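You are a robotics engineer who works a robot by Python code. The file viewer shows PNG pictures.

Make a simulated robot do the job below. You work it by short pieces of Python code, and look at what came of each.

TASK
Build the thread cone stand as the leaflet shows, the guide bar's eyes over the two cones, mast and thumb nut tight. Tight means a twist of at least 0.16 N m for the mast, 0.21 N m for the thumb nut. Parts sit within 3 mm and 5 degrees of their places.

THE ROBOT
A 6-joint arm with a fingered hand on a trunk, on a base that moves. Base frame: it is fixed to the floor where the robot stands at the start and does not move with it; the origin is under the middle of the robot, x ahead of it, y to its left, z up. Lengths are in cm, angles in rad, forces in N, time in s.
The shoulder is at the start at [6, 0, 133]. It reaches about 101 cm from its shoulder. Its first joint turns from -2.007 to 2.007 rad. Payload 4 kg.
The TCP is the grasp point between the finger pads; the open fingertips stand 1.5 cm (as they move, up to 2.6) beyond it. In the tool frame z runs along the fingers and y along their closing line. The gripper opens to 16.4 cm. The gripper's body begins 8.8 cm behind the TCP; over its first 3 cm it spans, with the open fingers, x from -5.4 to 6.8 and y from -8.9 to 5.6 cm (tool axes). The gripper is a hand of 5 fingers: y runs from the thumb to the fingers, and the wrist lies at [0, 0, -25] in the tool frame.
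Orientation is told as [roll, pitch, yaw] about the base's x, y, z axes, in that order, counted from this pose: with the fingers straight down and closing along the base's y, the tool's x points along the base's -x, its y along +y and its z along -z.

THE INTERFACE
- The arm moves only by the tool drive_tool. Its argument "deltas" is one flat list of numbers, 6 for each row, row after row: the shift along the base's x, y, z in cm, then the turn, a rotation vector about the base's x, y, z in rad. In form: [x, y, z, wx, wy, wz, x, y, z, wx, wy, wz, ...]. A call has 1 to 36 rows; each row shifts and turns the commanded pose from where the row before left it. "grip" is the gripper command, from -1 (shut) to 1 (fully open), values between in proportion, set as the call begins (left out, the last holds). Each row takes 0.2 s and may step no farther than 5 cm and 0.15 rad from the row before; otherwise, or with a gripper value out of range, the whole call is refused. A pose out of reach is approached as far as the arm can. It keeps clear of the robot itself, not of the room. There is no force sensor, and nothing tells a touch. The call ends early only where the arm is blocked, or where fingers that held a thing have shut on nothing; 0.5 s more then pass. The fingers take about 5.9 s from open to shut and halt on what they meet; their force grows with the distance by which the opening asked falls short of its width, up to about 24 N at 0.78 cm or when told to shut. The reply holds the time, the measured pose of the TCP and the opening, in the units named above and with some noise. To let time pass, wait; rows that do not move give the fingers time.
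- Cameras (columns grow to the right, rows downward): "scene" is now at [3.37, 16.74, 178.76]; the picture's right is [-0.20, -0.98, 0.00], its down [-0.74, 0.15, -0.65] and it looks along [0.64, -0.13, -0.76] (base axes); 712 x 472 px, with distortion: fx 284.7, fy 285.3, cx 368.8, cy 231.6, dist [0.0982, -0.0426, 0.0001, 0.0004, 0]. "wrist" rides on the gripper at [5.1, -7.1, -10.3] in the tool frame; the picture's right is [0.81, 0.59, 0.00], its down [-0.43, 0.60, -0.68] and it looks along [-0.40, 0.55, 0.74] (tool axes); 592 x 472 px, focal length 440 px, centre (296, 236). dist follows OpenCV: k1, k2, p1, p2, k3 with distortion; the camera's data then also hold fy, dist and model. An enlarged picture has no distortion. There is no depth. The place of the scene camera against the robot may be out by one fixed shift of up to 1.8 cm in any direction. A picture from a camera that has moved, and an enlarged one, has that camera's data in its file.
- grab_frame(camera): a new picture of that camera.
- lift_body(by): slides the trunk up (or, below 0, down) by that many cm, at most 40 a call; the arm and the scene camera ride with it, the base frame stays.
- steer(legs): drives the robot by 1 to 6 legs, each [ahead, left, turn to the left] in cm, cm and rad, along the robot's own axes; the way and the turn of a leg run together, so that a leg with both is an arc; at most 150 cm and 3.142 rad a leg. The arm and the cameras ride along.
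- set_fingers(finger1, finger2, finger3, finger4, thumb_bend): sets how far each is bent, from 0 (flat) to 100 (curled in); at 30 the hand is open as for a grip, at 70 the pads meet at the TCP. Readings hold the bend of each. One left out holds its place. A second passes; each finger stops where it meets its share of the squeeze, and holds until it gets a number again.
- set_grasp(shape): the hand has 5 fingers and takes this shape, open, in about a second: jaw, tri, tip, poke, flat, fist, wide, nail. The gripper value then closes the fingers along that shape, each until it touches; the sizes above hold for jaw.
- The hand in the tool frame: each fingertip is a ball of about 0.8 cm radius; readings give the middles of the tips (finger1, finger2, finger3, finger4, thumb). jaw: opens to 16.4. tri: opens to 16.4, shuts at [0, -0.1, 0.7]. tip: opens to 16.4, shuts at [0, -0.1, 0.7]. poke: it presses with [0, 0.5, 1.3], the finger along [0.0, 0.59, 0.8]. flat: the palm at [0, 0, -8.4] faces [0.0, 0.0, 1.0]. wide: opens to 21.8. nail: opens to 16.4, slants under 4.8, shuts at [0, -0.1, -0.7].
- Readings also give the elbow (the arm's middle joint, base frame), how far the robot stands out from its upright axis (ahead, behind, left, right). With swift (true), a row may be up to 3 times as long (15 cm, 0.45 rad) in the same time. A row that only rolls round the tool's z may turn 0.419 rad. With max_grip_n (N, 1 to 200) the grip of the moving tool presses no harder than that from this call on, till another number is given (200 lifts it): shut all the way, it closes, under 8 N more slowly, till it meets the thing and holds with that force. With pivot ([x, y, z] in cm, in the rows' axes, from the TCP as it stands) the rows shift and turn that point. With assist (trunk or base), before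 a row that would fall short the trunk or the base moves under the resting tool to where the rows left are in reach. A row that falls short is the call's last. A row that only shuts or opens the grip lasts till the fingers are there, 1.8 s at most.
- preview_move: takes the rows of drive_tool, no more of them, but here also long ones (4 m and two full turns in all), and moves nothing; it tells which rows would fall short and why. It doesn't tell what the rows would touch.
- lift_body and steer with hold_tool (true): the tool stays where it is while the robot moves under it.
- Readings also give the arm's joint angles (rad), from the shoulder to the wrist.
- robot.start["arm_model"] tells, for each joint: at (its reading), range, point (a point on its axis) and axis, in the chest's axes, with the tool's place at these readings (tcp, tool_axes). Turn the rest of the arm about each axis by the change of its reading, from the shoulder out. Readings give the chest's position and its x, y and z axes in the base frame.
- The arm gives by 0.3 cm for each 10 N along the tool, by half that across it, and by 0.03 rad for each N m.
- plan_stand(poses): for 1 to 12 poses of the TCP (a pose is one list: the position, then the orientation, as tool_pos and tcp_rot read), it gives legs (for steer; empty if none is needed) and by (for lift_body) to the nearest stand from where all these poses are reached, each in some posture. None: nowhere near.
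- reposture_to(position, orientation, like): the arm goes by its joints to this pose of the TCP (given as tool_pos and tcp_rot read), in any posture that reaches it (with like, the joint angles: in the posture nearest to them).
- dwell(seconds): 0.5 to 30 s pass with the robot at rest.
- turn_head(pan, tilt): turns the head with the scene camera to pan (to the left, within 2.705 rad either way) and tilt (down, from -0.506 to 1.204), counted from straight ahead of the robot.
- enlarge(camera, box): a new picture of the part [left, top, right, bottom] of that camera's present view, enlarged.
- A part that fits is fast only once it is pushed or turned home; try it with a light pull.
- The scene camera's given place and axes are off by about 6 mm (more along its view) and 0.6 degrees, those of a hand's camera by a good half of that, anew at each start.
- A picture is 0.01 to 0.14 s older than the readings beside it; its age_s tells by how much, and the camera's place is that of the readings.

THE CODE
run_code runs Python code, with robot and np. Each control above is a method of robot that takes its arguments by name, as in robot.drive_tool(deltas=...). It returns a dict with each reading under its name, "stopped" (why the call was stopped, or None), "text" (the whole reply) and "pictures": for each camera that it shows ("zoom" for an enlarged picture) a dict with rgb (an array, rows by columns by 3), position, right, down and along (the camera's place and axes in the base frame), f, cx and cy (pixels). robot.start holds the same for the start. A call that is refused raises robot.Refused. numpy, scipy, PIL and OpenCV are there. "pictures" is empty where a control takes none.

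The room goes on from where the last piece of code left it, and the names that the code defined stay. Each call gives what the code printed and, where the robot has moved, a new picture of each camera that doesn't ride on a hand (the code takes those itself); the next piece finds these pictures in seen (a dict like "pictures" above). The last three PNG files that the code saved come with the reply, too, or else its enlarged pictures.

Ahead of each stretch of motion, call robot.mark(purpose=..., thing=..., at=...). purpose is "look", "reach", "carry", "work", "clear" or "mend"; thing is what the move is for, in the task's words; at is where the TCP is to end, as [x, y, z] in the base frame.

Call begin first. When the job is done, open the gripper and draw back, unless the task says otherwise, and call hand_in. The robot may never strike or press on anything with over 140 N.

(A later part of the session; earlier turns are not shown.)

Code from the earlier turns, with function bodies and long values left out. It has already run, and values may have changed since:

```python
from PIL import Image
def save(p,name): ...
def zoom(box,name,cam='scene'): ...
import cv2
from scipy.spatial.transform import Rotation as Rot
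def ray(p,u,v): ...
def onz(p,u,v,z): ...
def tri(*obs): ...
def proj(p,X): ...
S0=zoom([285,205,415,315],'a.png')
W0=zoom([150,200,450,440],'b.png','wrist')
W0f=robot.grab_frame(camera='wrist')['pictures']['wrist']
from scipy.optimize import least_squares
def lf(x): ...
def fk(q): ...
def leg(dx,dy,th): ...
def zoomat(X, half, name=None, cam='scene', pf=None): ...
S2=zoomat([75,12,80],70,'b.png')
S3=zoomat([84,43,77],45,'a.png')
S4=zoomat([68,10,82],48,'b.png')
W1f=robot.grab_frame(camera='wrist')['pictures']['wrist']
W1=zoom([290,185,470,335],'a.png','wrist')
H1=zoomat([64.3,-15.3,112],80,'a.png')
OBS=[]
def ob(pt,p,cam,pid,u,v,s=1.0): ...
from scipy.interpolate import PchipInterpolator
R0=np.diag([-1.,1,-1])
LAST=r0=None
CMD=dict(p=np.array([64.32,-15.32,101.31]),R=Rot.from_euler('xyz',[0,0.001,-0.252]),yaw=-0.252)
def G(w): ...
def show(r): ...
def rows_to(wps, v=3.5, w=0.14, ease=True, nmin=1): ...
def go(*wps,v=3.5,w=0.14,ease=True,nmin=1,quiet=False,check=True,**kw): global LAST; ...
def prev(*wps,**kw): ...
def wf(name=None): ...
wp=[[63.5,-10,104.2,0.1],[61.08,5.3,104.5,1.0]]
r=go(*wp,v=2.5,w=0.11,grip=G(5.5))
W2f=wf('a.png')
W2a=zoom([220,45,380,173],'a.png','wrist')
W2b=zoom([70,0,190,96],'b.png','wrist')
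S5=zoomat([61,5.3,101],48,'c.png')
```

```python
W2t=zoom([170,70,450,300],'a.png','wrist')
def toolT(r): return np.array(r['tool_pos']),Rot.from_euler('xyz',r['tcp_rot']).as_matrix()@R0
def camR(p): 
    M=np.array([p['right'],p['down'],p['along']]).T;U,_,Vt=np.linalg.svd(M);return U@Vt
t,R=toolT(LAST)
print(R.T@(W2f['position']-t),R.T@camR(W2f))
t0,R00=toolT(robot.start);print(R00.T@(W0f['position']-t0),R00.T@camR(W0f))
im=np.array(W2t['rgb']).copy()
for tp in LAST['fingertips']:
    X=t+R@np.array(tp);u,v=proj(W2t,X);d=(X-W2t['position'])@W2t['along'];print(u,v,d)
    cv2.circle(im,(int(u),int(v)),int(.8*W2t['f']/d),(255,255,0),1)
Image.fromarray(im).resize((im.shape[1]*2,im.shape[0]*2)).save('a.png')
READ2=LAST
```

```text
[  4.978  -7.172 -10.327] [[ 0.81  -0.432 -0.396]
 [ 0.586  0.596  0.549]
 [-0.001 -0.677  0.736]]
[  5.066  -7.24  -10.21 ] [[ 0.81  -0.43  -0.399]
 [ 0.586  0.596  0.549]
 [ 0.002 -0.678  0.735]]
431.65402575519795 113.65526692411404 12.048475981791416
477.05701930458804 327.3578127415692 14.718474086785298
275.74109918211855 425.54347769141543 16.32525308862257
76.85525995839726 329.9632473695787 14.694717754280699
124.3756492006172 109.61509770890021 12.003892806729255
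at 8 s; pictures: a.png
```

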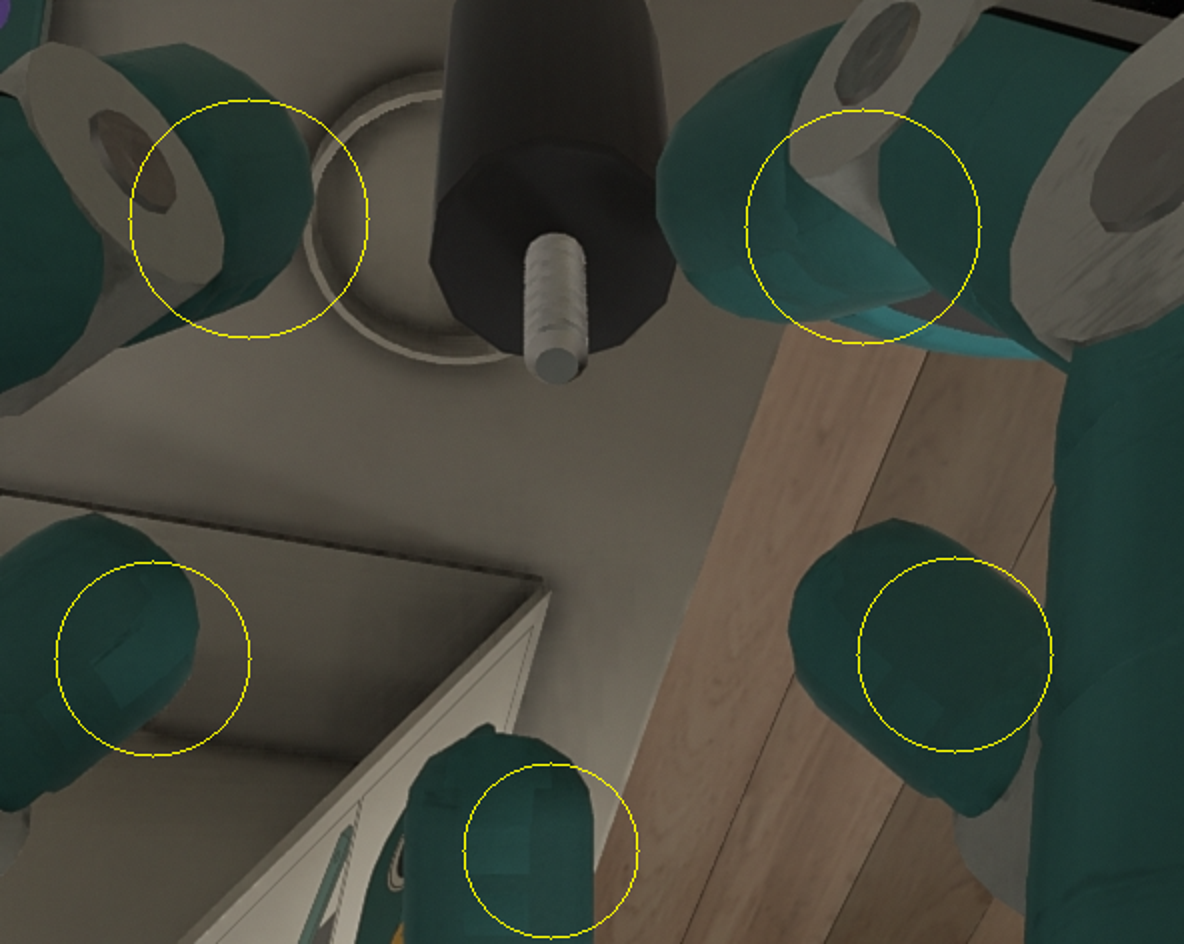

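```python
c0=np.array([5.12,-7.08,-10.3]);_r=np.array([.809,.5878,0]);_a=np.array([-.398,.5478,.7359]);_a/=np.linalg.norm(_a);_r/=np.linalg.norm(_r)
Rc0=np.array([_r,np.cross(_a,_r),_a]).T
POSE={}
def addpose(pid,p,r=None):
    Rt=camR(p)@Rc0.T;t=np.array(p['position'])-Rt@c0
    if r is not None:
        t2,R2=toolT(r);t=(t+t2)/2;Rt=Rot.from_matrix([Rt,R2]).mean().as_matrix()
    POSE[pid]=(t,Rt)
addpose('w0',W0f,robot.start);addpose('w1',W1f,dict(tool_pos=[64.32,-15.32,101.31],tcp_rot=[0,.001,-.252]));addpose('w2',W2f,READ2)
OBS=[o for o in OBS if o[0]!='mast']
ob('mast',S0,'s','s0',436.5,195.5,1.5);ob('mast',S4,'s','s1',590,204,2);ob('mast',S5,'s','s1',354,242,2)
ob('mast',W2a,'w','w2',301,420,1.5);ob('stud',W2b,'w','w2',174.5,122.5,1.5);ob('pur',W2b,'w','w2',431.5,339.5,1.5)
TOBS=[] # tool-frame points seen by wrist camera
for tp,(u,v) in zip(READ2['fingertips'],[(785,190),(890,622),(499.5,823),(98,617),(185,178)]): TOBS.append((np.array(tp),W2t,u/2,v/2,2.5))
CAL={}
def nrm(p,u,v):
    o,d=ray(p,u,v);M=np.array([p['right'],p['down'],p['along']]);q=np.linalg.solve(M.T,d);return q[:2]/q[2]
def BA(verbose=True):
    pts=sorted({o[0] for o in OBS if len({x[3] for x in OBS if x[0]==o[0]})>1});O=[o for o in OBS if o[0] in pts]
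    pids=sorted({o[3] for o in O});N=[nrm(o[1],o[4],o[5]) for o in O];CR=[camR(o[1]) for o in O]
    x0=np.r_[np.zeros(12+6*len(pids)),np.concatenate([tri(*[(o[1],o[4],o[5]) for o in O if o[0]==k])[0] for k in pts])]
    def res(x,det=False):
        Rc=Rc0@Rot.from_rotvec(x[0:3]).as_matrix();c=c0+x[3:6];Rs=Rot.from_rotvec(x[6:9]).as_matrix()
        D=x[12:12+6*len(pids)].reshape(-1,6);DR=Rot.from_rotvec(D[:,:3]).as_matrix();X=x[12+6*len(pids):].reshape(-1,3);out=[]
        for o,n,cr in zip(O,N,CR):
            i=pids.index(o[3]);P=X[pts.index(o[0])]
            if o[2]=='w':
                t,Rt=POSE[o[3]];Rt=DR[i]@Rt;t=t+D[i,3:];q=Rc.T@(Rt.T@(P-t)-c)
            else:
                q=(DR[i]@cr@Rs).T@(P-o[1]['position']-x[9:12]-D[i,3:])
            out.append((q[:2]/q[2]-n)*o[1]['f']/o[6])
        for P,p,u,v,s in TOBS:
            q=Rc.T@(P-c);out.append((q[:2]/q[2]-nrm(p,u,v))*p['f']/s)
        if det: return out,Rc,c,Rs,D,DR,X
        sg=np.array([[.0015]*3+([.07]*3 if k[0]=='w' else [.12]*3) for k in pids])
        return np.r_[np.concatenate(out),x[0:3]/.006,x[3:6]/.35,x[6:9]/.01,x[9:12]/.8,(D/sg).ravel()]
    s=least_squares(res,x0,loss='soft_l1',f_scale=2.5,x_scale='jac');out,Rc,c,Rs,D,DR,X=res(s.x,True)
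    sd=np.sqrt(np.diag(np.linalg.inv(s.jac.T@s.jac)))
    CAL.update(Rc=Rc,c=c,Rs=Rs,ts=s.x[9:12],X=dict(zip(pts,X)),D={k:(DR[i],D[i,3:]) for i,k in enumerate(pids)})
    if verbose:
        print('wrist rot',s.x[:3]*1e3,sd[:3]*1e3,'t',s.x[3:6],sd[3:6]);print('scene rot',s.x[6:9]*1e3,'t',s.x[9:12],sd[9:12])
        for i,k in enumerate(pts): print(k,X[i],sd[12+6*len(pids)+3*i:][:3])
        for i,k in enumerate(pids): print(k,D[i,:3]*1e3,D[i,3:])
        print('big',[(o[0],o[3],e.round(1).tolist()) for o,e in zip(O,out) if np.abs(e).max()>1.8],'tips',np.array(out[len(O):]).round(1).tolist())
BA()
```

```text
wrist rot [ 4.62   3.182 -3.922] [3.362 3.103 2.9  ] t [ 0.166  0.284 -0.428] [0.051 0.057 0.068]
scene rot [-1.173 -2.123 -5.86 ] t [-0.583  0.026  0.611] [0.468 0.49  0.512]
coneR [89.148  2.231 86.56 ] [0.407 0.241 0.525]
dF [88.37  13.597 75.736] [0.258 0.198 0.336]
dN [58.106 17.347 75.847] [0.143 0.183 0.291]
eyeR [86.197 28.066 77.766] [0.384 0.243 0.591]
mast [ 60.481   5.526 101.047] [0.079 0.125 0.171]
pur [69.672 15.72  76.984] [0.14  0.156 0.273]
red [70.028  9.362 77.022] [0.139 0.14  0.261]
spL [73.444 20.513 84.145] [0.263 0.186 0.482]
spR [74.175  4.999 84.453] [0.142 0.135 0.22 ]
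stud [73.734 12.784 78.919] [0.153 0.151 0.264]
s0 [0.122 0.264 0.287] [ 0.039  0.017 -0.011]
s1 [-0.178 -0.24  -0.123] [-0.052 -0.017  0.024]
w0 [ 0.37  -0.285 -0.114] [ 0.02  -0.016  0.015]
w1 [-0.053  0.378  0.527] [-0.086  0.022 -0.011]
w2 [-0.276 -0.208 -0.28 ] [ 0.066 -0.006 -0.009]
big [] tips [[0.5, 0.2], [-0.2, -0.4], [-0.4, -1.2], [0.4, 1.1], [-0.2, 0.5]]
at 8 s; pictures: none, as the robot has not moved
```

```python
def fixw(p,r=None,pid=None,T=None):
    if T is not None: t,Rt=T
    elif pid is not None:
        t,Rt=POSE[pid]
        if pid in CAL['D']: dR,dt=CAL['D'][pid];t=t+dt;Rt=dR@Rt
    else:
        addpose('_',p,r);t,Rt=POSE['_']
    M=Rt@CAL['Rc'];q=dict(p);q.update(position=t+Rt@CAL['c'],right=M[:,0],down=M[:,1],along=M[:,2],T=(t,Rt));return q
def intool(p): return fixw(p,T=(np.zeros(3),np.eye(3)))
def fixs(p,pid=None):
    M=camR(p)@CAL['Rs'];t=p['position']+CAL['ts']
    if pid: dR,dt=CAL['D'][pid];M=dR@M;t=t+dt
    q=dict(p);q.update(position=t,right=M[:,0],down=M[:,1],along=M[:,2]);return q
def circ(p,uv,z):
    P=np.array([onz(p,u,v,z)[:2] for u,v in uv]);s=least_squares(lambda x:np.linalg.norm(P-x[:2],axis=1)-x[2],[*P.mean(0),1]);return s.x,round(float(np.abs(s.fun).max()),3)
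q=fixw(W2a,pid='w2')
for z in (98.5,98.8,99.1,99.4): print(z,circ(q,[(187,327),(204,373),(245,404),(361,402),(398,367),(195,275),(232,233)],z))
for z in (93.5,94,94.5): print(z,circ(q,[(210,95),(241,59),(289,41),(339,50),(377,83)],z))
r=go([60.6,5.5,102.5,1.0],[60.55,5.52,97.4,1.0],v=2.0,grip=G(4.2))
W3f=wf('a.png');READ3=r;S6=zoomat([60.5,5.5,97],48,'b.png')
```

```text
98.5 (array([60.361,  5.775,  1.309]), 0.015)
98.8 (array([60.426,  5.622,  1.286]), 0.015)
99.1 (array([60.49 ,  5.468,  1.262]), 0.014)
99.4 (array([60.555,  5.315,  1.238]), 0.014)
93.5 (array([60.365,  5.77 ,  1.312]), 0.004)
94 (array([60.448,  5.573,  1.282]), 0.004)
94.5 (array([60.53 ,  5.376,  1.252]), 0.004)
t 8.9 pos [60.48, 5.63, 97.44] rot [0.003, 0.0, 0.997] w 4.04 stopped None cmd [60.55  5.52 97.4 ] [0. 0. 1.]
  q [0.002, 0.52, 0.0, 2.45, 0.003, 0.175, -2.827] bend [60.0, 60.0, 60.0, 60.0, 60.0] chest [24.22, 15.06, 133.02]
  tips [[2.69, -0.86, 0.68], [1.72, 2.31, 0.75], [-1.69, 2.33, 0.66], [-2.68, -0.84, 0.68], [-0.08, -2.67, 0.69]]
at 9 s; pictures: scene, a.png, b.png
```

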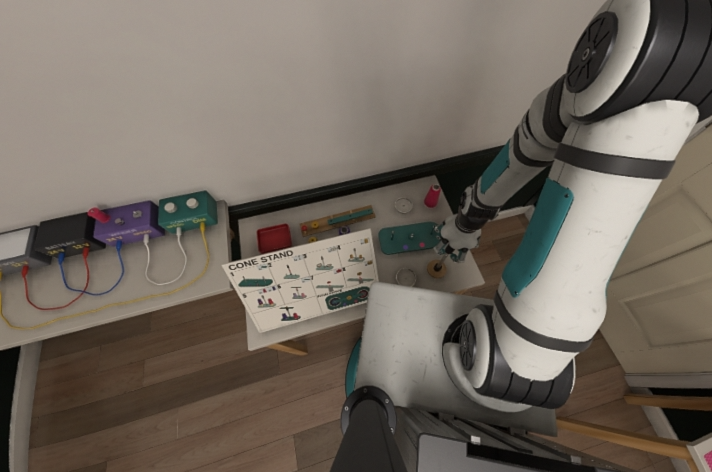

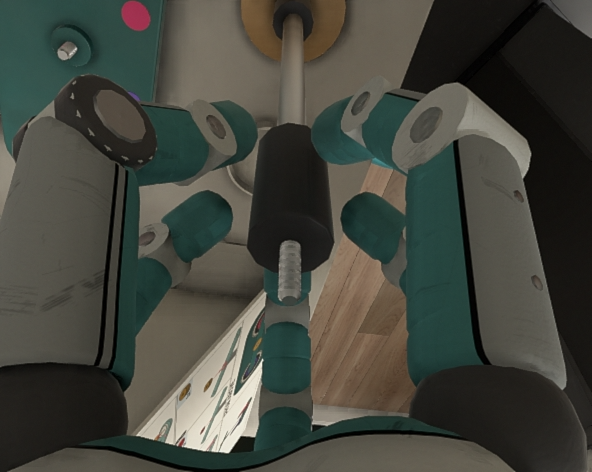

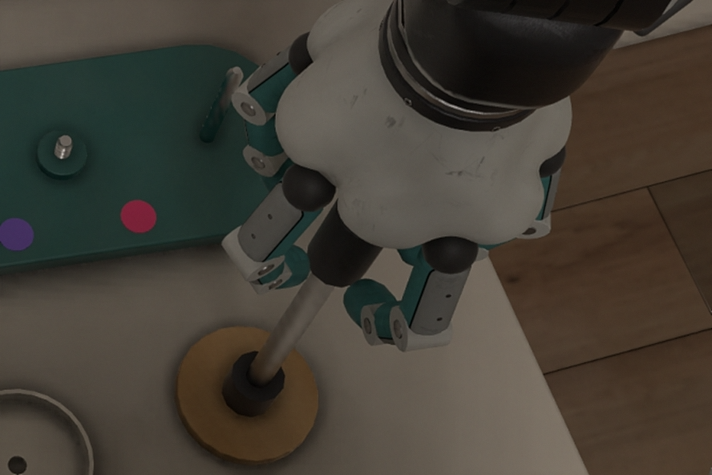

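```python
W3a=zoom([215,190,365,310],'a.png','wrist')
W3b=zoom([40,0,160,96],'b.png','wrist')
W3c=zoom([233,0,353,96],'c.png','wrist')
```

```text
at 9 s; pictures: a.png, b.png, c.png
```

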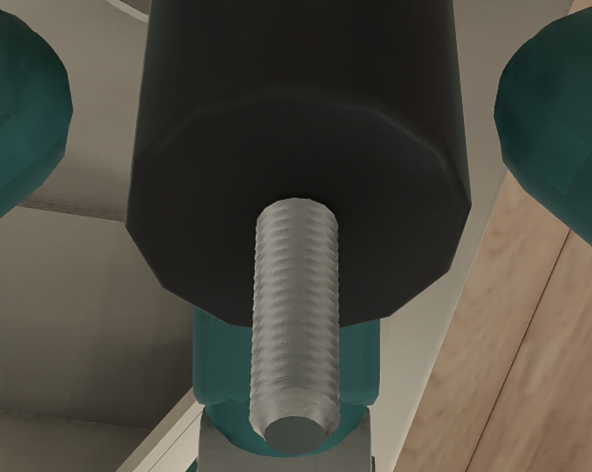

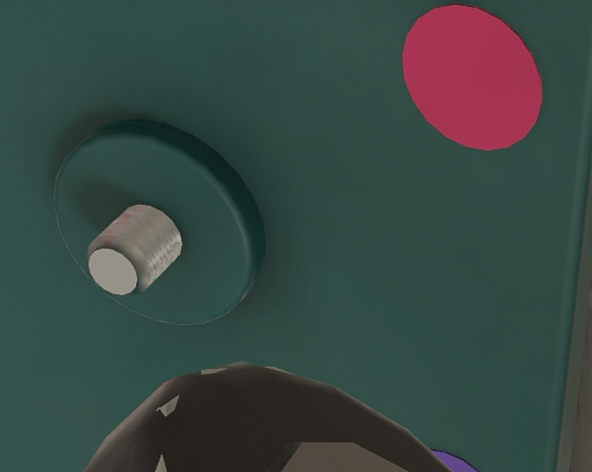

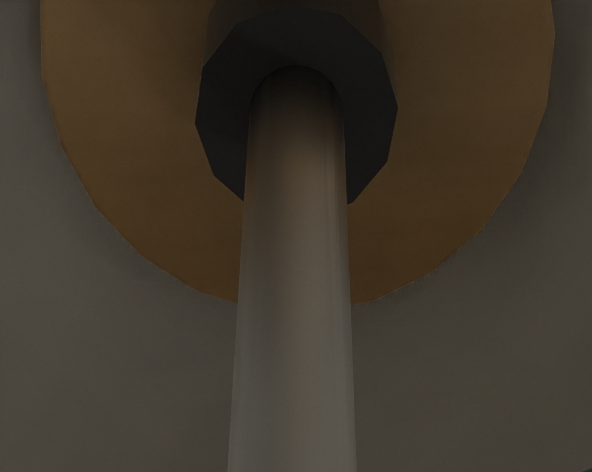

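```python
addpose('w3',W3f,READ3)
ob('mast',W3a,'w','w3',294.5,436,1.5);ob('stud',W3b,'w','w3',113,271,1.5);ob('red',W3b,'w','w3',472,77,1.5)
ob('k1',W3a,'w','w3',125,226,2);ob('k1',W2a,'w','w2',187,327,2)
ob('stud',S6,'s','s1',65,141,1.5)
BA()
q=fixw(W3a,pid='w3');t,Rt=q['T'];print('tool',t,'mast top in tool',Rt.T@(CAL['X']['mast']-t))
KN=[(125,226),(162,287),(232,324),(388,317),(449,270),(471,206)]
for z in (98.8,99.1,99.4): print(z,circ(q,KN,z))
FT=[(195,122),(212,175),(202,68),(388,160),(398,105),(381,50),(340,14),(237,24)]
for z in (78.5,79,79.5): print(z,circ(fixw(W3c,pid='w3'),FT,z))
q=fixw(W3b,pid='w3')
for z in (77.4,77.7,78): print('boss',z,circ(q,[(56,190),(62,235),(92,282),(135,312),(190,324),(230,305),(246,260),(225,195),(170,147),(110,135)],z),'stud base',circ(q,[(128,209),(145,205),(165,213),(178,231),(181,248)],z))
```

```text
wrist rot [ 4.053  5.992 -3.786] [3.    2.827 2.837] t [ 0.145  0.246 -0.44 ] [0.051 0.053 0.066]
scene rot [-1.316 -1.678 -6.882] t [-0.62   0.116  0.55 ] [0.428 0.456 0.473]
coneR [89.021  2.308 86.6  ] [0.398 0.229 0.516]
dF [88.204 13.66  75.818] [0.229 0.183 0.3  ]
dN [57.981 17.381 75.935] [0.129 0.17  0.262]
eyeR [86.04  28.106 77.814] [0.372 0.225 0.576]
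k1 [61.546  6.121 98.989] [0.06  0.127 0.159]
mast [ 60.409   5.583 101.027] [0.061 0.104 0.121]
pur [69.535 15.762 77.061] [0.119 0.139 0.238]
red [69.905  9.411 77.09 ] [0.112 0.117 0.227]
spL [73.318 20.559 84.184] [0.253 0.168 0.468]
spR [74.073  5.057 84.491] [0.122 0.118 0.194]
stud [73.597 12.839 78.995] [0.131 0.134 0.228]
s0 [0.202 0.081 0.371] [ 0.046  0.021 -0.006]
s1 [-0.311 -0.057 -0.16 ] [-0.06  -0.018  0.018]
w0 [ 0.433 -0.355 -0.028] [ 0.016 -0.013  0.017]
w1 [-0.015  0.618  0.813] [-0.117  0.03  -0.015]
w2 [ 0.77  -0.259  0.212] [0.014 0.031 0.008]
w3 [-0.933  0.065 -0.667] [ 0.079 -0.05  -0.015]
big [] tips [[0.5, 0.4], [-0.4, -0.4], [-0.6, -1.3], [0.4, 1.1], [-0.0, 0.6]]
tool [60.576  5.554 97.399] mast top in tool [ 0.07   0.162 -3.627]
98.8 (array([60.339,  5.74 ,  1.292]), 0.009)
99.1 (array([60.44 ,  5.473,  1.251]), 0.008)
99.4 (array([60.542,  5.205,  1.209]), 0.008)
78.5 (array([60.297,  5.696,  1.317]), 0.01)
79 (array([60.351,  5.556,  1.295]), 0.01)
79.5 (array([60.405,  5.417,  1.273]), 0.01)
boss 77.4 (array([73.671, 12.933,  1.261]), 0.023) stud base (array([73.676, 12.965,  0.391]), 0.008)
boss 77.7 (array([73.572, 12.781,  1.249]), 0.023) stud base (array([73.576, 12.813,  0.387]), 0.008)
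boss 78 (array([73.472, 12.63 ,  1.237]), 0.023) stud base (array([73.477, 12.661,  0.383]), 0.008)
at 9 s; pictures: none, as the robot has not moved
```

```python
def hold(n=1,**kw):
    global LAST
    r=robot.drive_tool(deltas=[0.]*(6*n),**kw);LAST=r;show(r);return r
def rel(dx=0,dy=0,dz=0,dyaw=0):
    tl=list((CMD['R']*Rot.from_euler('z',-CMD['yaw'])).as_rotvec()[:2])
    return [CMD['p'][0]+dx,CMD['p'][1]+dy,CMD['p'][2]+dz,CMD['yaw']+dyaw]+tl
def raw(rows,quiet=False,**kw):
    global LAST
    rows=np.array(rows,float);r=robot.drive_tool(deltas=[float(round(x,5)) for x in rows.ravel()],**kw);LAST=r
    for x in rows:
        CMD['p']=CMD['p']+x[:3];CMD['R']=Rot.from_rotvec(x[3:])*CMD['R'];CMD['yaw']+=x[5]
    if not quiet or r['stopped']: show(r)
    return r
r=raw([[-0.15,0.02,0,0,0,0]]+[[0]*6]*5,grip=-1,max_grip_n=200)
W4f=wf('a.png');READ4=r
W4a=zoom([215,190,365,310],'b.png','wrist');W4c=zoom([233,0,353,96],'c.png','wrist')
```

```text
t 10.5 pos [60.44, 5.61, 97.29] rot [0.001, 0.0, 0.997] w 2.09 stopped None cmd [60.4   5.54 97.4 ] [0. 0. 1.]
  q [0.002, 0.522, 0.0, 2.454, 0.002, 0.168, -2.826] bend [65.0, 66.0, 66.0, 66.0, 64.0] chest [24.2, 15.06, 133.01]
  tips [[1.64, -0.71, 0.61], [1.03, 1.44, 0.68], [-1.05, 1.41, 0.62], [-1.7, -0.53, 0.6], [0.04, -1.81, 0.57]]
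at 10 s; pictures: scene, a.png, b.png, c.png
```

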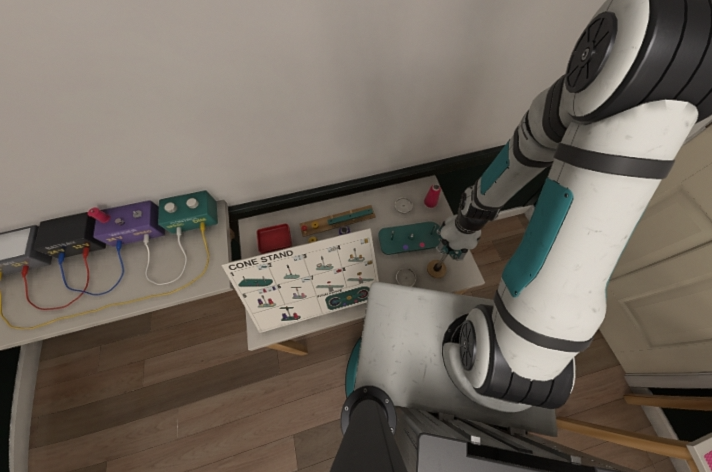

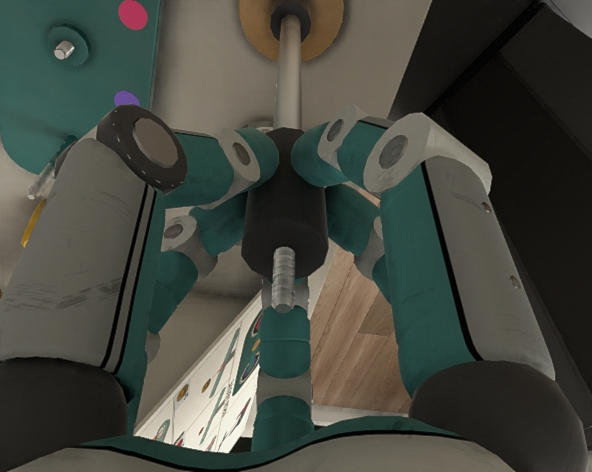

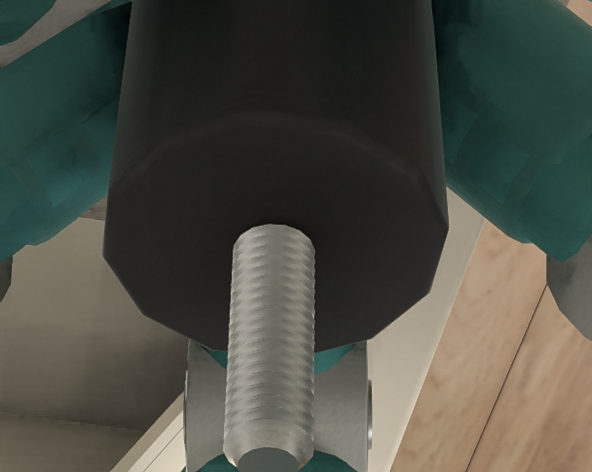

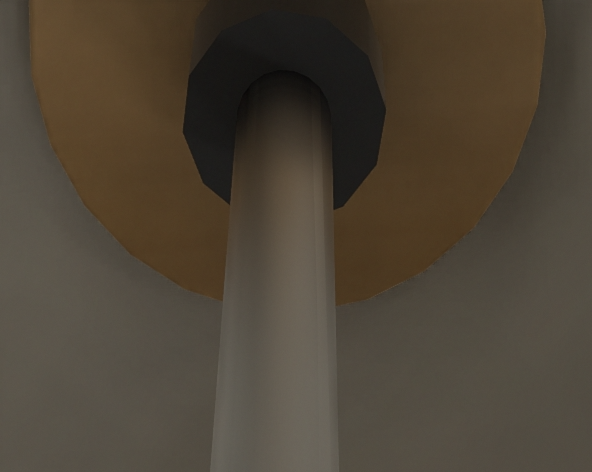

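```python
robot.mark(purpose='carry',thing='mast',at=[73.6,12.8,100])
r=go(rel(dz=4.5),v=1.0)
W5f=wf('a.png');READ5=r;W5c=zoom([233,0,353,96],'b.png','wrist');S7=zoomat([63,7,82],48,'c.png')
```

```text
t 12.0 pos [60.39, 5.55, 101.99] rot [0.001, 0.0, 0.997] w 2.11 stopped None cmd [ 60.4    5.54 101.9 ] [0. 0. 1.]
  q [0.003, 0.361, 0.0, 2.489, 0.002, 0.293, -2.827] bend [65.0, 66.0, 66.0, 66.0, 64.0] chest [24.17, 15.07, 133.02]
  tips [[1.64, -0.71, 0.61], [1.03, 1.44, 0.68], [-1.05, 1.41, 0.62], [-1.7, -0.53, 0.6], [0.04, -1.81, 0.57]]
at 12 s; pictures: scene, a.png, b.png, c.png
```

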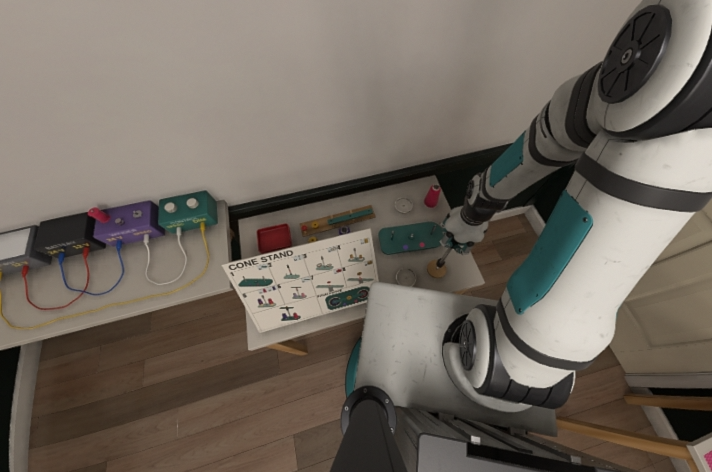

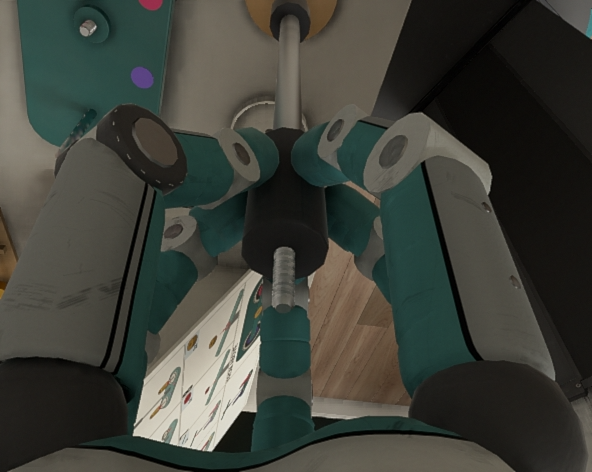

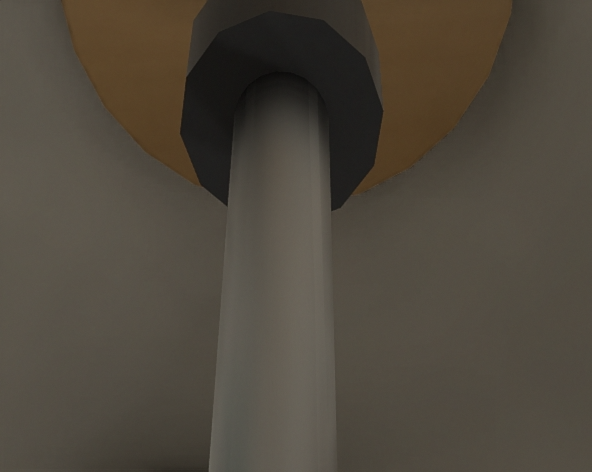

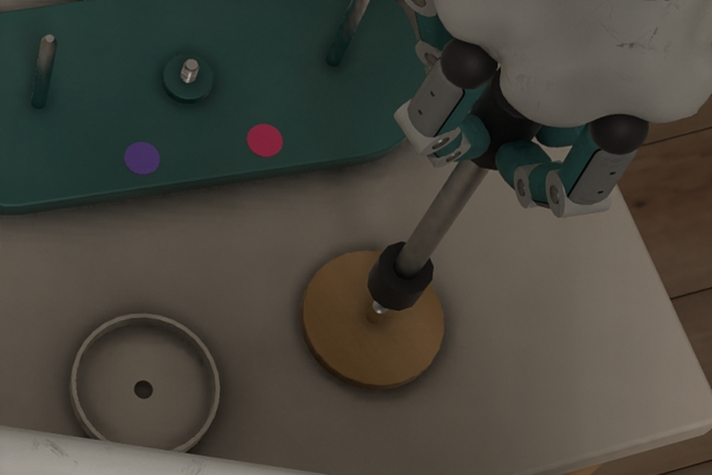

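```python
FT=[(180,132),(200,184),(186,78),(221,34),(272,11),(323,18),(365,55),(383,110),(374,166),(340,208)]
print('foot in tool',circ(intool(W5c),FT,18.5))
print('knob in tool',circ(intool(W4a),[(104,254),(143,316),(370,338),(430,291),(449,225)],-1.6))
q=fixs(S7,'s1')
for z in (83,83.5,84): print('top',z,circ(q,[(389,245),(401,241),(432,262),(434,276)],z))
for z in (80.5,81,81.5): print('bot',z,circ(q,[(369,280),(369,290),(375,301),(386,308),(399,310),(411,304)],z))
ob('dN',S7,'s','s1',143.5,389.5)
ft=np.r_[circ(intool(W5c),FT,18.5)[0][:2],18.5]
Rg=Rot.from_euler('z',1.25).as_matrix()@R0;off=Rg@ft;print(off)
tg=np.array([73.6,12.84])-off[:2]
r=go([70,10.8,102.2,1.18],[tg[0],tg[1],101.2,1.25],v=2.5)
W6f=wf('a.png');READ6=r;W6c=zoom([190,0,400,168],'b.png','wrist');S8=zoomat([73.6,12.8,81],48,'c.png')
```

```text
foot in tool (array([-0.113,  0.136,  1.3  ]), 0.028)
knob in tool (array([-0.202,  0.257,  1.286]), 0.014)
top 83 (array([60.499,  5.466,  1.331]), 0.02)
top 83.5 (array([60.335,  5.617,  1.324]), 0.02)
top 84 (array([60.171,  5.768,  1.317]), 0.02)
bot 80.5 (array([60.46 ,  5.499,  1.154]), 0.015)
bot 81 (array([60.3  ,  5.646,  1.148]), 0.015)
bot 81.5 (array([60.14 ,  5.793,  1.142]), 0.015)
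[ -0.094   0.15  -18.5  ]
t 14.2 pos [73.66, 12.65, 101.22] rot [0.0, 0.003, 1.244] w 2.12 stopped None cmd [ 73.694  12.69  101.2  ] [0.   0.   1.25]
  q [-0.232, 0.562, 0.0, 2.117, -0.003, 0.461, -2.833] bend [65.0, 66.0, 66.0, 66.0, 64.0] chest [24.21, 15.09, 132.86]
  tips [[1.64, -0.71, 0.61], [1.03, 1.44, 0.68], [-1.05, 1.41, 0.62], [-1.7, -0.53, 0.6], [0.04, -1.81, 0.57]]
at 14 s; pictures: scene, a.png, b.png, c.png
```

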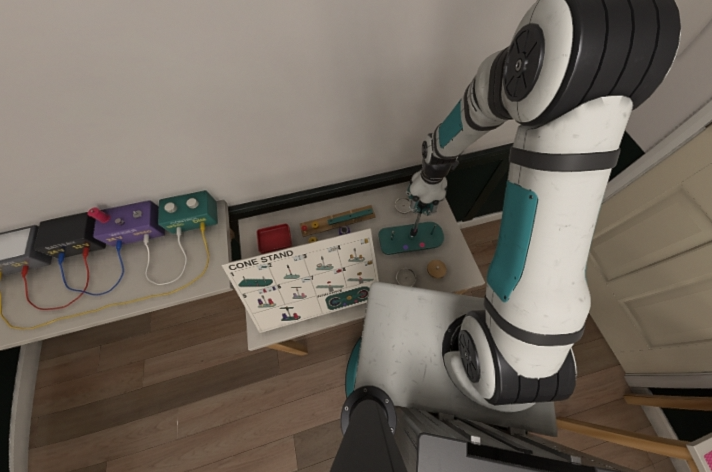

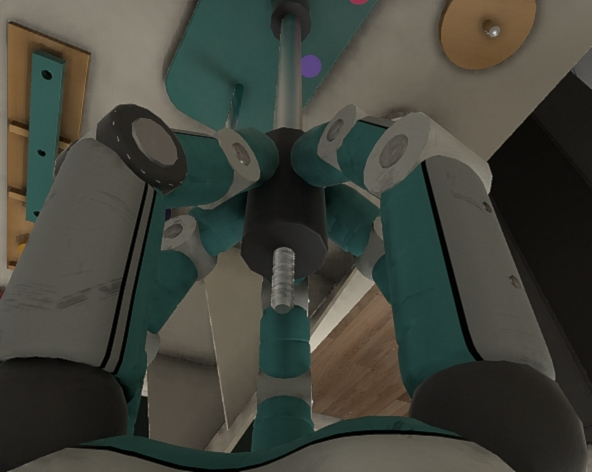

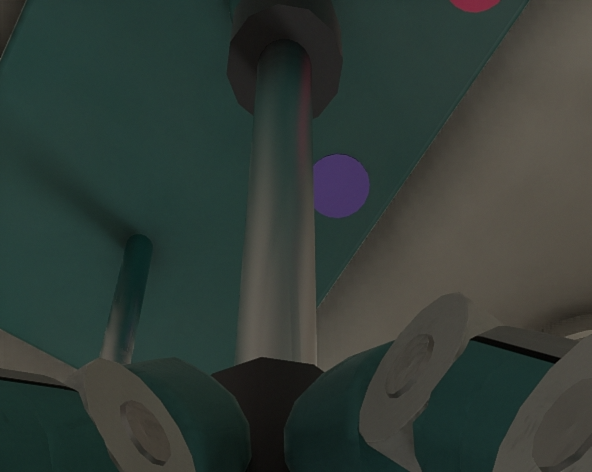

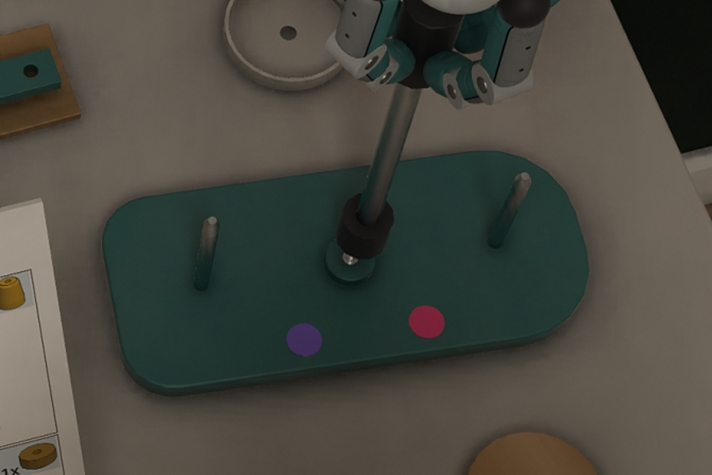

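```python
def blob(p,u,v,R=40,tol=None,ret=False):
    im=cv2.GaussianBlur(np.array(p['rgb']).astype(np.float32),(0,0),0.8);u=int(round(u));v=int(round(v))
    c=im[max(v-1,0):v+2,max(u-1,0):u+2].reshape(-1,3).mean(0);d=np.linalg.norm(im-c,axis=2)
    yy,xx=np.mgrid[:d.shape[0],:d.shape[1]];rr=np.hypot(xx-u,yy-v)
    if tol is None: tol=.5*np.median(d[(rr>R*.9)&(rr<R)])
    n,l=cv2.connectedComponents(((d<tol)&(rr<R)).astype('uint8'));m=l==l[v,u]
    return (float(xx[m].mean()),float(yy[m].mean()))+((int(m.sum()),) if ret else ())
def crop(p,box,name,k=4,marks=()):
    im=Image.fromarray(np.array(p['rgb']).astype('uint8')).crop(box);im=im.resize((im.width*k,im.height*k),Image.BICUBIC);a=np.array(im).astype(float)
    a=(255*(a/255)**0.65).astype('uint8').copy()
    for M,col in marks:
        for u,v in np.atleast_2d(M): cv2.circle(a,(int((u+.5-box[0])*k),int((v+.5-box[1])*k)),1,col,-1)
    Image.fromarray(a).save(name)
def ring(c,r,n=48):
    a=np.linspace(0,2*np.pi,n,endpoint=False);return np.c_[c[0]+r*np.cos(a),c[1]+r*np.sin(a),np.full(n,c[2])]
addpose('w6',W6f,READ6);addpose('w5',W5f,READ5)
W6e=zoom([0,50,150,170],'b.png','wrist')
ob('pur',W6c,'w','w6',338,185.5,1.5)
print(blob(W6e,187,95,40,ret=True),blob(W6e,163,405,30,ret=True))
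ob('eyeR',W6e,'w','w6',*blob(W6e,187,95,40),2);ob('barC',W6e,'w','w6',*blob(W6e,163,405,30),2);ob('barC',S3,'s','s1',504,197)
ob('pur',W5f,'w','w5',*blob(W5f,142,77,20),.5);ob('stud',W5f,'w','w5',84.5,30.5,.7)
ob('pur',S8,'s','s8',*blob(S8,304,339,30));ob('red',S8,'s','s8',*blob(S8,426,321,30));ob('dF',S8,'s','s8',*blob(S8,288,32,16));ob('spL',S8,'s','s8',212,220);ob('spR',S8,'s','s8',525,176.5);ob('eyeR',S8,'s','s8',31,71)
BA()
q=fixw(W6c,pid='w6');t,Rt=q['T'];ft=np.r_[circ(intool(W5c),FT,18.5)[0][:2],18.5];F=t+Rt@ft;print('foot top',F,'stud',CAL['X']['stud'])
qs=fixs(S8,'s8');st=CAL['X']['stud']
crop(S8,(300,170,420,300),'a.png',7,[(proj(qs,ring([st[0],st[1],F[2]],1.3)),(255,255,0)),(proj(qs,ring([st[0],st[1],F[2]-2.5],1.3)),(255,0,0)),(proj(qs,ring([st[0],st[1],77.65],1.3)),(0,255,255))])
W6d=zoom([233,0,353,96],'c.png','wrist');q=fixw(W6d,pid='w6')
crop(W6d,(130,0,430,240),'c.png',3,[(proj(q,ring([st[0],st[1],F[2]],1.3)),(255,255,0)),(proj(q,ring([st[0],st[1],77.65],1.3)),(0,255,255))])
```

```text
(183.83234546994072, 97.77307366638442, 1181) (163.63790446841296, 404.884437596302, 649)
wrist rot [ 3.25   5.757 -3.729] [2.601 2.417 2.655] t [ 0.155  0.237 -0.437] [0.048 0.048 0.065]
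scene rot [-1.441 -2.188 -6.28 ] t [-0.569  0.005  0.5  ] [0.379 0.417 0.356]
barC [84.519 35.677 77.801] [0.147 0.188 0.229]
coneR [89.007  2.292 86.629] [0.377 0.199 0.499]
dF [88.19  13.633 75.896] [0.163 0.137 0.218]
dN [57.942 17.33  76.025] [0.095 0.101 0.192]
eyeR [86.061 28.072 77.838] [0.141 0.161 0.223]
k1 [61.56   6.105 99.007] [0.052 0.113 0.15 ]
mast [ 60.425   5.564 101.044] [0.054 0.087 0.111]
pur [69.543 15.751 77.127] [0.085 0.095 0.166]
red [69.909  9.404 77.138] [0.086 0.088 0.168]
spL [73.338 20.524 84.208] [0.219 0.125 0.425]
spR [74.067  5.05  84.532] [0.089 0.09  0.142]
stud [73.595 12.823 79.047] [0.096 0.099 0.168]
s0 [ 0.213 -0.004  0.496] [ 0.047  0.027 -0.003]
s1 [-0.194 -0.191 -0.226] [-0.049 -0.014  0.007]
s8 [-0.149  0.222 -0.051] [-0.01  -0.012  0.007]
w0 [ 0.497 -0.327  0.015] [ 0.008 -0.015  0.02 ]
w1 [0.051 0.578 0.832] [-0.125  0.034 -0.012]
w2 [ 0.844 -0.354  0.104] [0.024 0.024 0.005]
w3 [-1.004 -0.009 -0.711] [ 0.089 -0.052 -0.011]
w5 [-0.193 -0.109  0.067] [ 0.007 -0.009 -0.001]
w6 [ 0.134  0.214 -0.   ] [-0.013  0.017 -0.005]
big [] tips [[0.5, 0.4], [-0.4, -0.4], [-0.6, -1.3], [0.5, 1.1], [0.0, 0.7]]
foot top [73.507 12.781 82.622] stud [73.595 12.823 79.047]
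at 14 s; pictures: b.png, a.png, c.png
```

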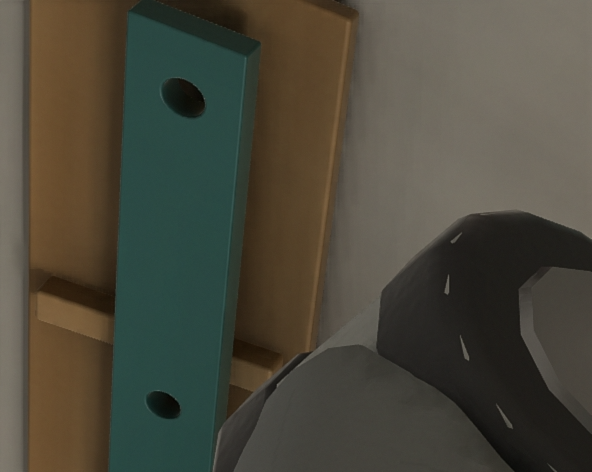

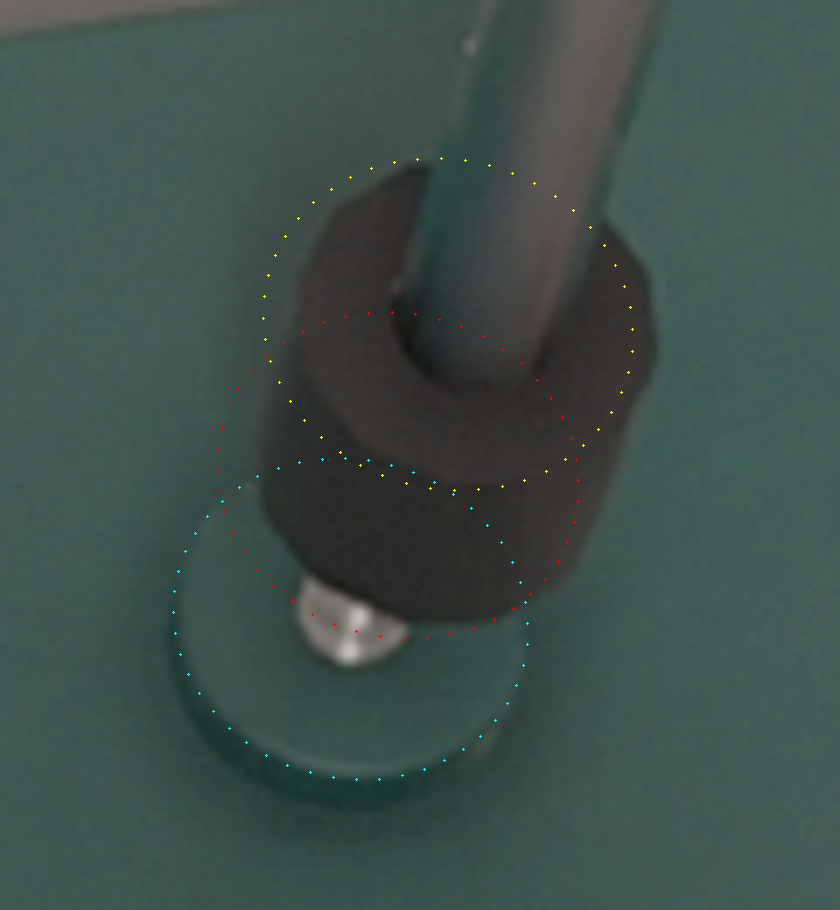

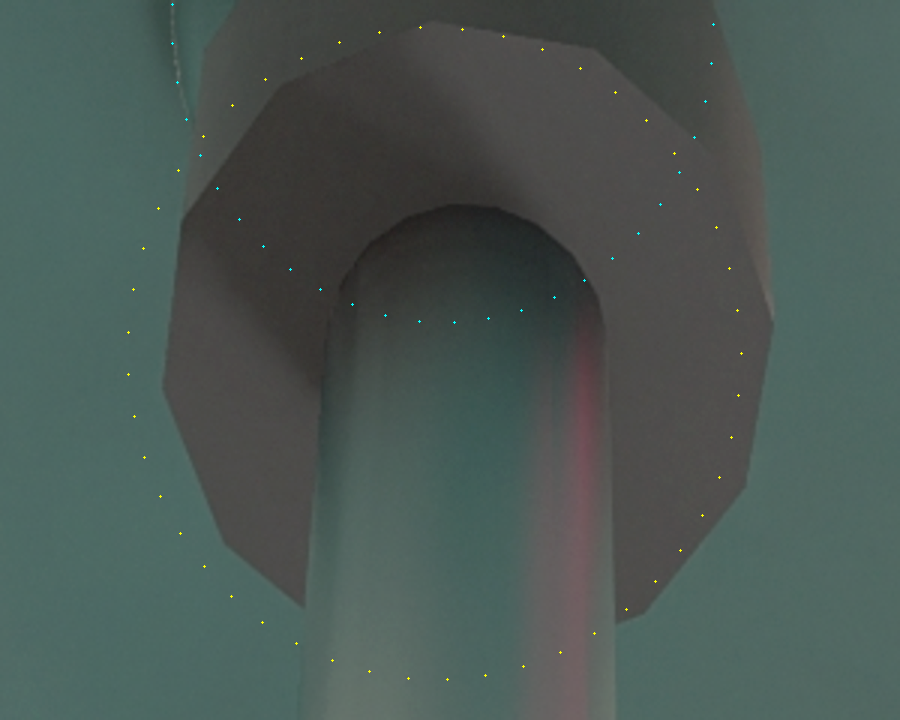

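```python
r=go(rel(0.07,0.15,-0.7),rel(0.07,0.15,-1.7),v=0.4)
def mastlook():
    Wf=wf();a=zoom([233,0,353,96],'a.png','wrist');b=zoom([215,200,365,320],'b.png','wrist');s=zoomat([73.6,12.8,81],48)
    crop(s,(280,150,440,320),'c.png',5);addpose('_',Wf);print('cam-derived tool',POSE['_'][0]);return Wf,a,b,s
M1=mastlook()
```

```text
t 15.8 pos [73.67, 12.8, 99.65] rot [0.004, 0.002, 1.251] w 2.16 stopped None cmd [73.764 12.84  99.5  ] [0.   0.   1.25]
  q [-0.237, 0.604, 0.0, 2.101, -0.007, 0.436, -2.831] bend [65.0, 66.0, 66.0, 66.0, 64.0] chest [24.29, 14.97, 132.85]
  tips [[1.64, -0.71, 0.61], [1.03, 1.44, 0.68], [-1.11, 1.29, 0.6], [-1.5, -0.64, 0.55], [0.04, -1.81, 0.57]]
cam-derived tool [73.662 12.81  99.653]
at 16 s; pictures: scene, a.png, b.png, c.png
```

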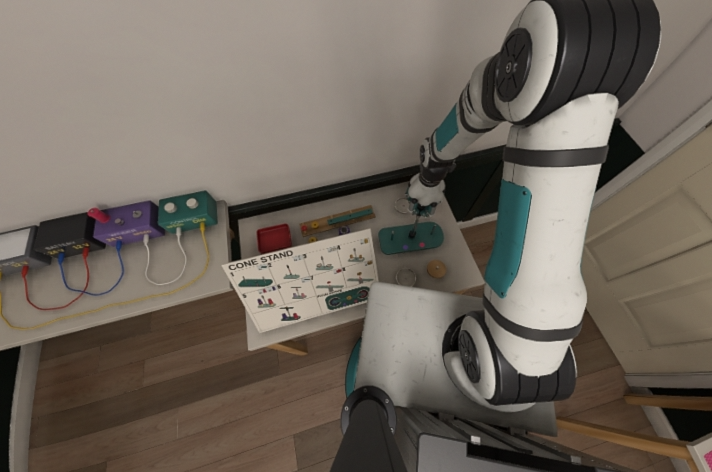

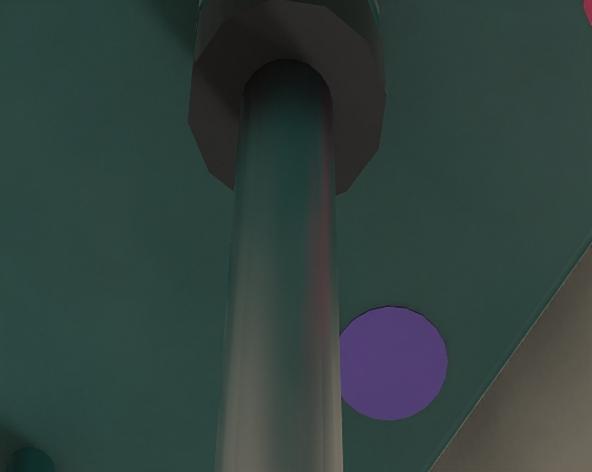

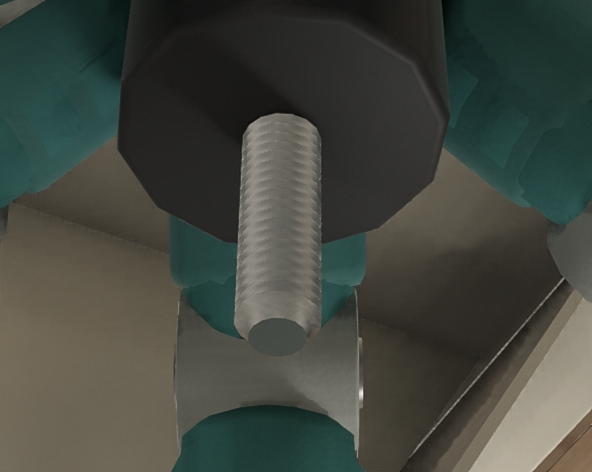

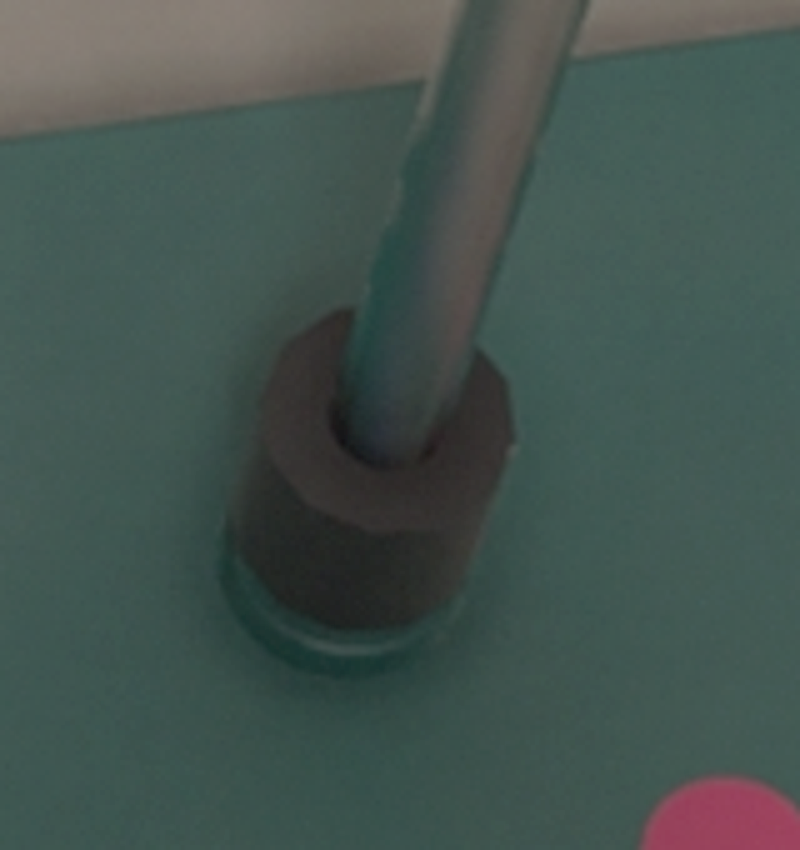

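```python
Wf,a,b,s=M1
print(b['cx'],b['cy'],W4a['cx'],W4a['cy'])
for z in (-1.4,-1.6,-1.8): print('knob in tool',z,circ(intool(b),[(118,147),(156,207),(380,230),(434,180),(450,117)],z))
FT=[(188,121),(209,172),(194,63),(386,96),(378,150),(347,191)]
print('foot in tool',circ(intool(a),FT,18.5))
addpose('w7',Wf,LAST);ob('pur',a,'w','w7',391,363,2);BA(False)
q=fixw(a,pid='w7');print(q['T'][0],circ(q,FT,q['T'][0][2]-18.5),CAL['X']['stud'])
save(Wf,'a.png')
ob('pur',s,'s','s9',*blob(s,304,339,30));ob('red',s,'s','s9',*blob(s,426,321,30));BA(False)
qs=fixs(s,'s9');st=CAL['X']['stud'];z=q['T'][0][2]-18.5
crop(s,(280,170,420,300),'b.png',7,[(proj(qs,ring([st[0],st[1],z],1.3)),(255,255,0)),(proj(qs,ring([st[0],st[1],z-2.3],1.3)),(255,0,0)),(proj(qs,ring([st[0],st[1],77.65],1.3)),(0,255,255))])
```

```text
319.6 141.6 319.6 180.9
knob in tool -1.4 (array([ 0.136, -0.099,  1.217]), 0.009)
knob in tool -1.6 (array([ 0.246, -0.244,  1.191]), 0.009)
knob in tool -1.8 (array([ 0.356, -0.388,  1.164]), 0.009)
foot in tool (array([0.024, 0.048, 1.269]), 0.004)
[73.738 12.782 99.626] (array([73.607, 12.733,  1.269]), 0.005) [73.525 12.813 79.127]
at 16 s; pictures: a.png, b.png
```

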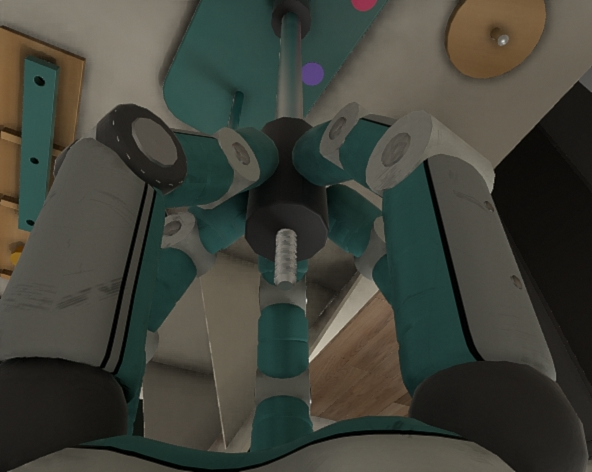

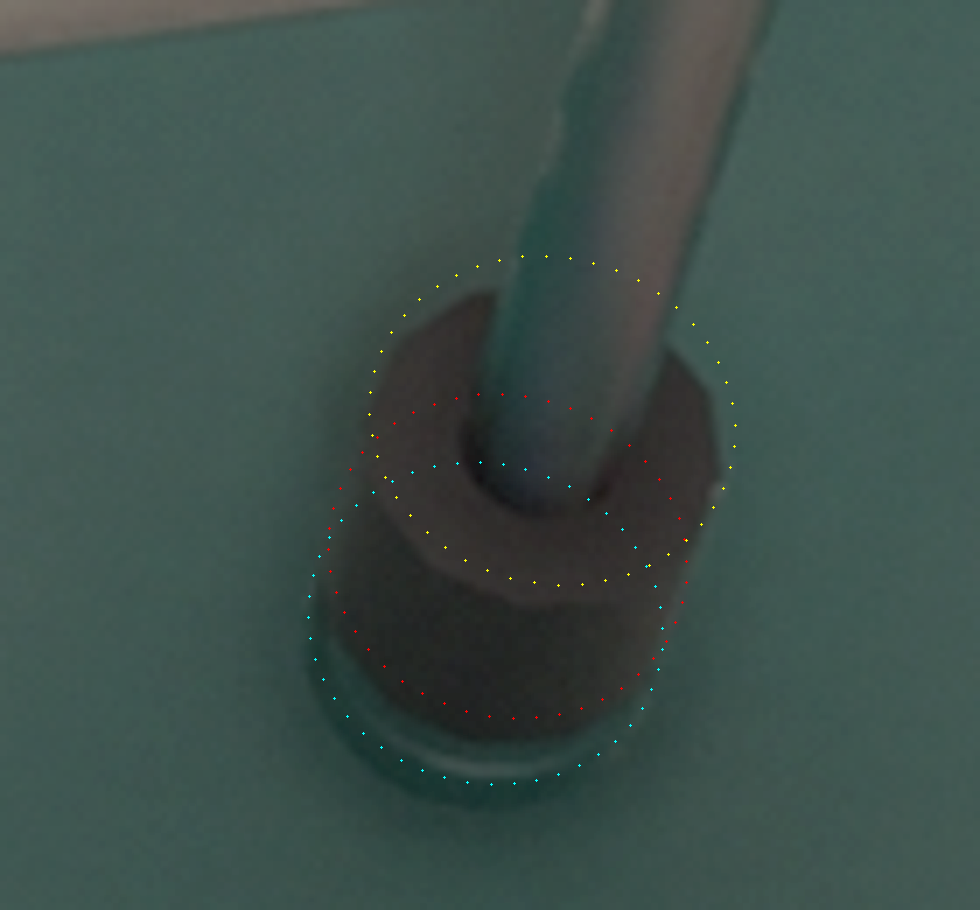

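```python
robot.mark(purpose='work',thing='mast',at=[73.6,12.8,99.3])
def spin(a,dz=0,dx=0,dy=0,w=0.3,quiet=False,**kw):
    n=int(np.ceil(abs(a)/w));return raw([[dx/n,dy/n,dz/n,0,0,a/n]]*n,quiet=quiet,**kw)
r=spin(-2.1,dz=-0.08,dx=-0.12,dy=0.02,w=0.145)
M2=mastlook()
```

```text
t 19.4 pos [73.68, 12.97, 99.77] rot [0.004, -0.004, -0.849] w 2.18 stopped None cmd [73.644 12.86  99.42 ] [ 0.    0.   -0.85]
  q [-0.237, 0.6, 0.0, 2.108, 0.002, 0.428, -0.738] bend [68.0, 67.0, 66.0, 64.0, 64.0] chest [24.16, 15.08, 132.95]
  tips [[1.45, -0.11, 0.37], [0.95, 1.19, 0.63], [-1.08, 1.44, 0.56], [-1.87, -0.67, 0.59], [-0.06, -1.93, 0.58]]
cam-derived tool [73.773 12.938 99.748]
at 19 s; pictures: scene, a.png, b.png, c.png
```

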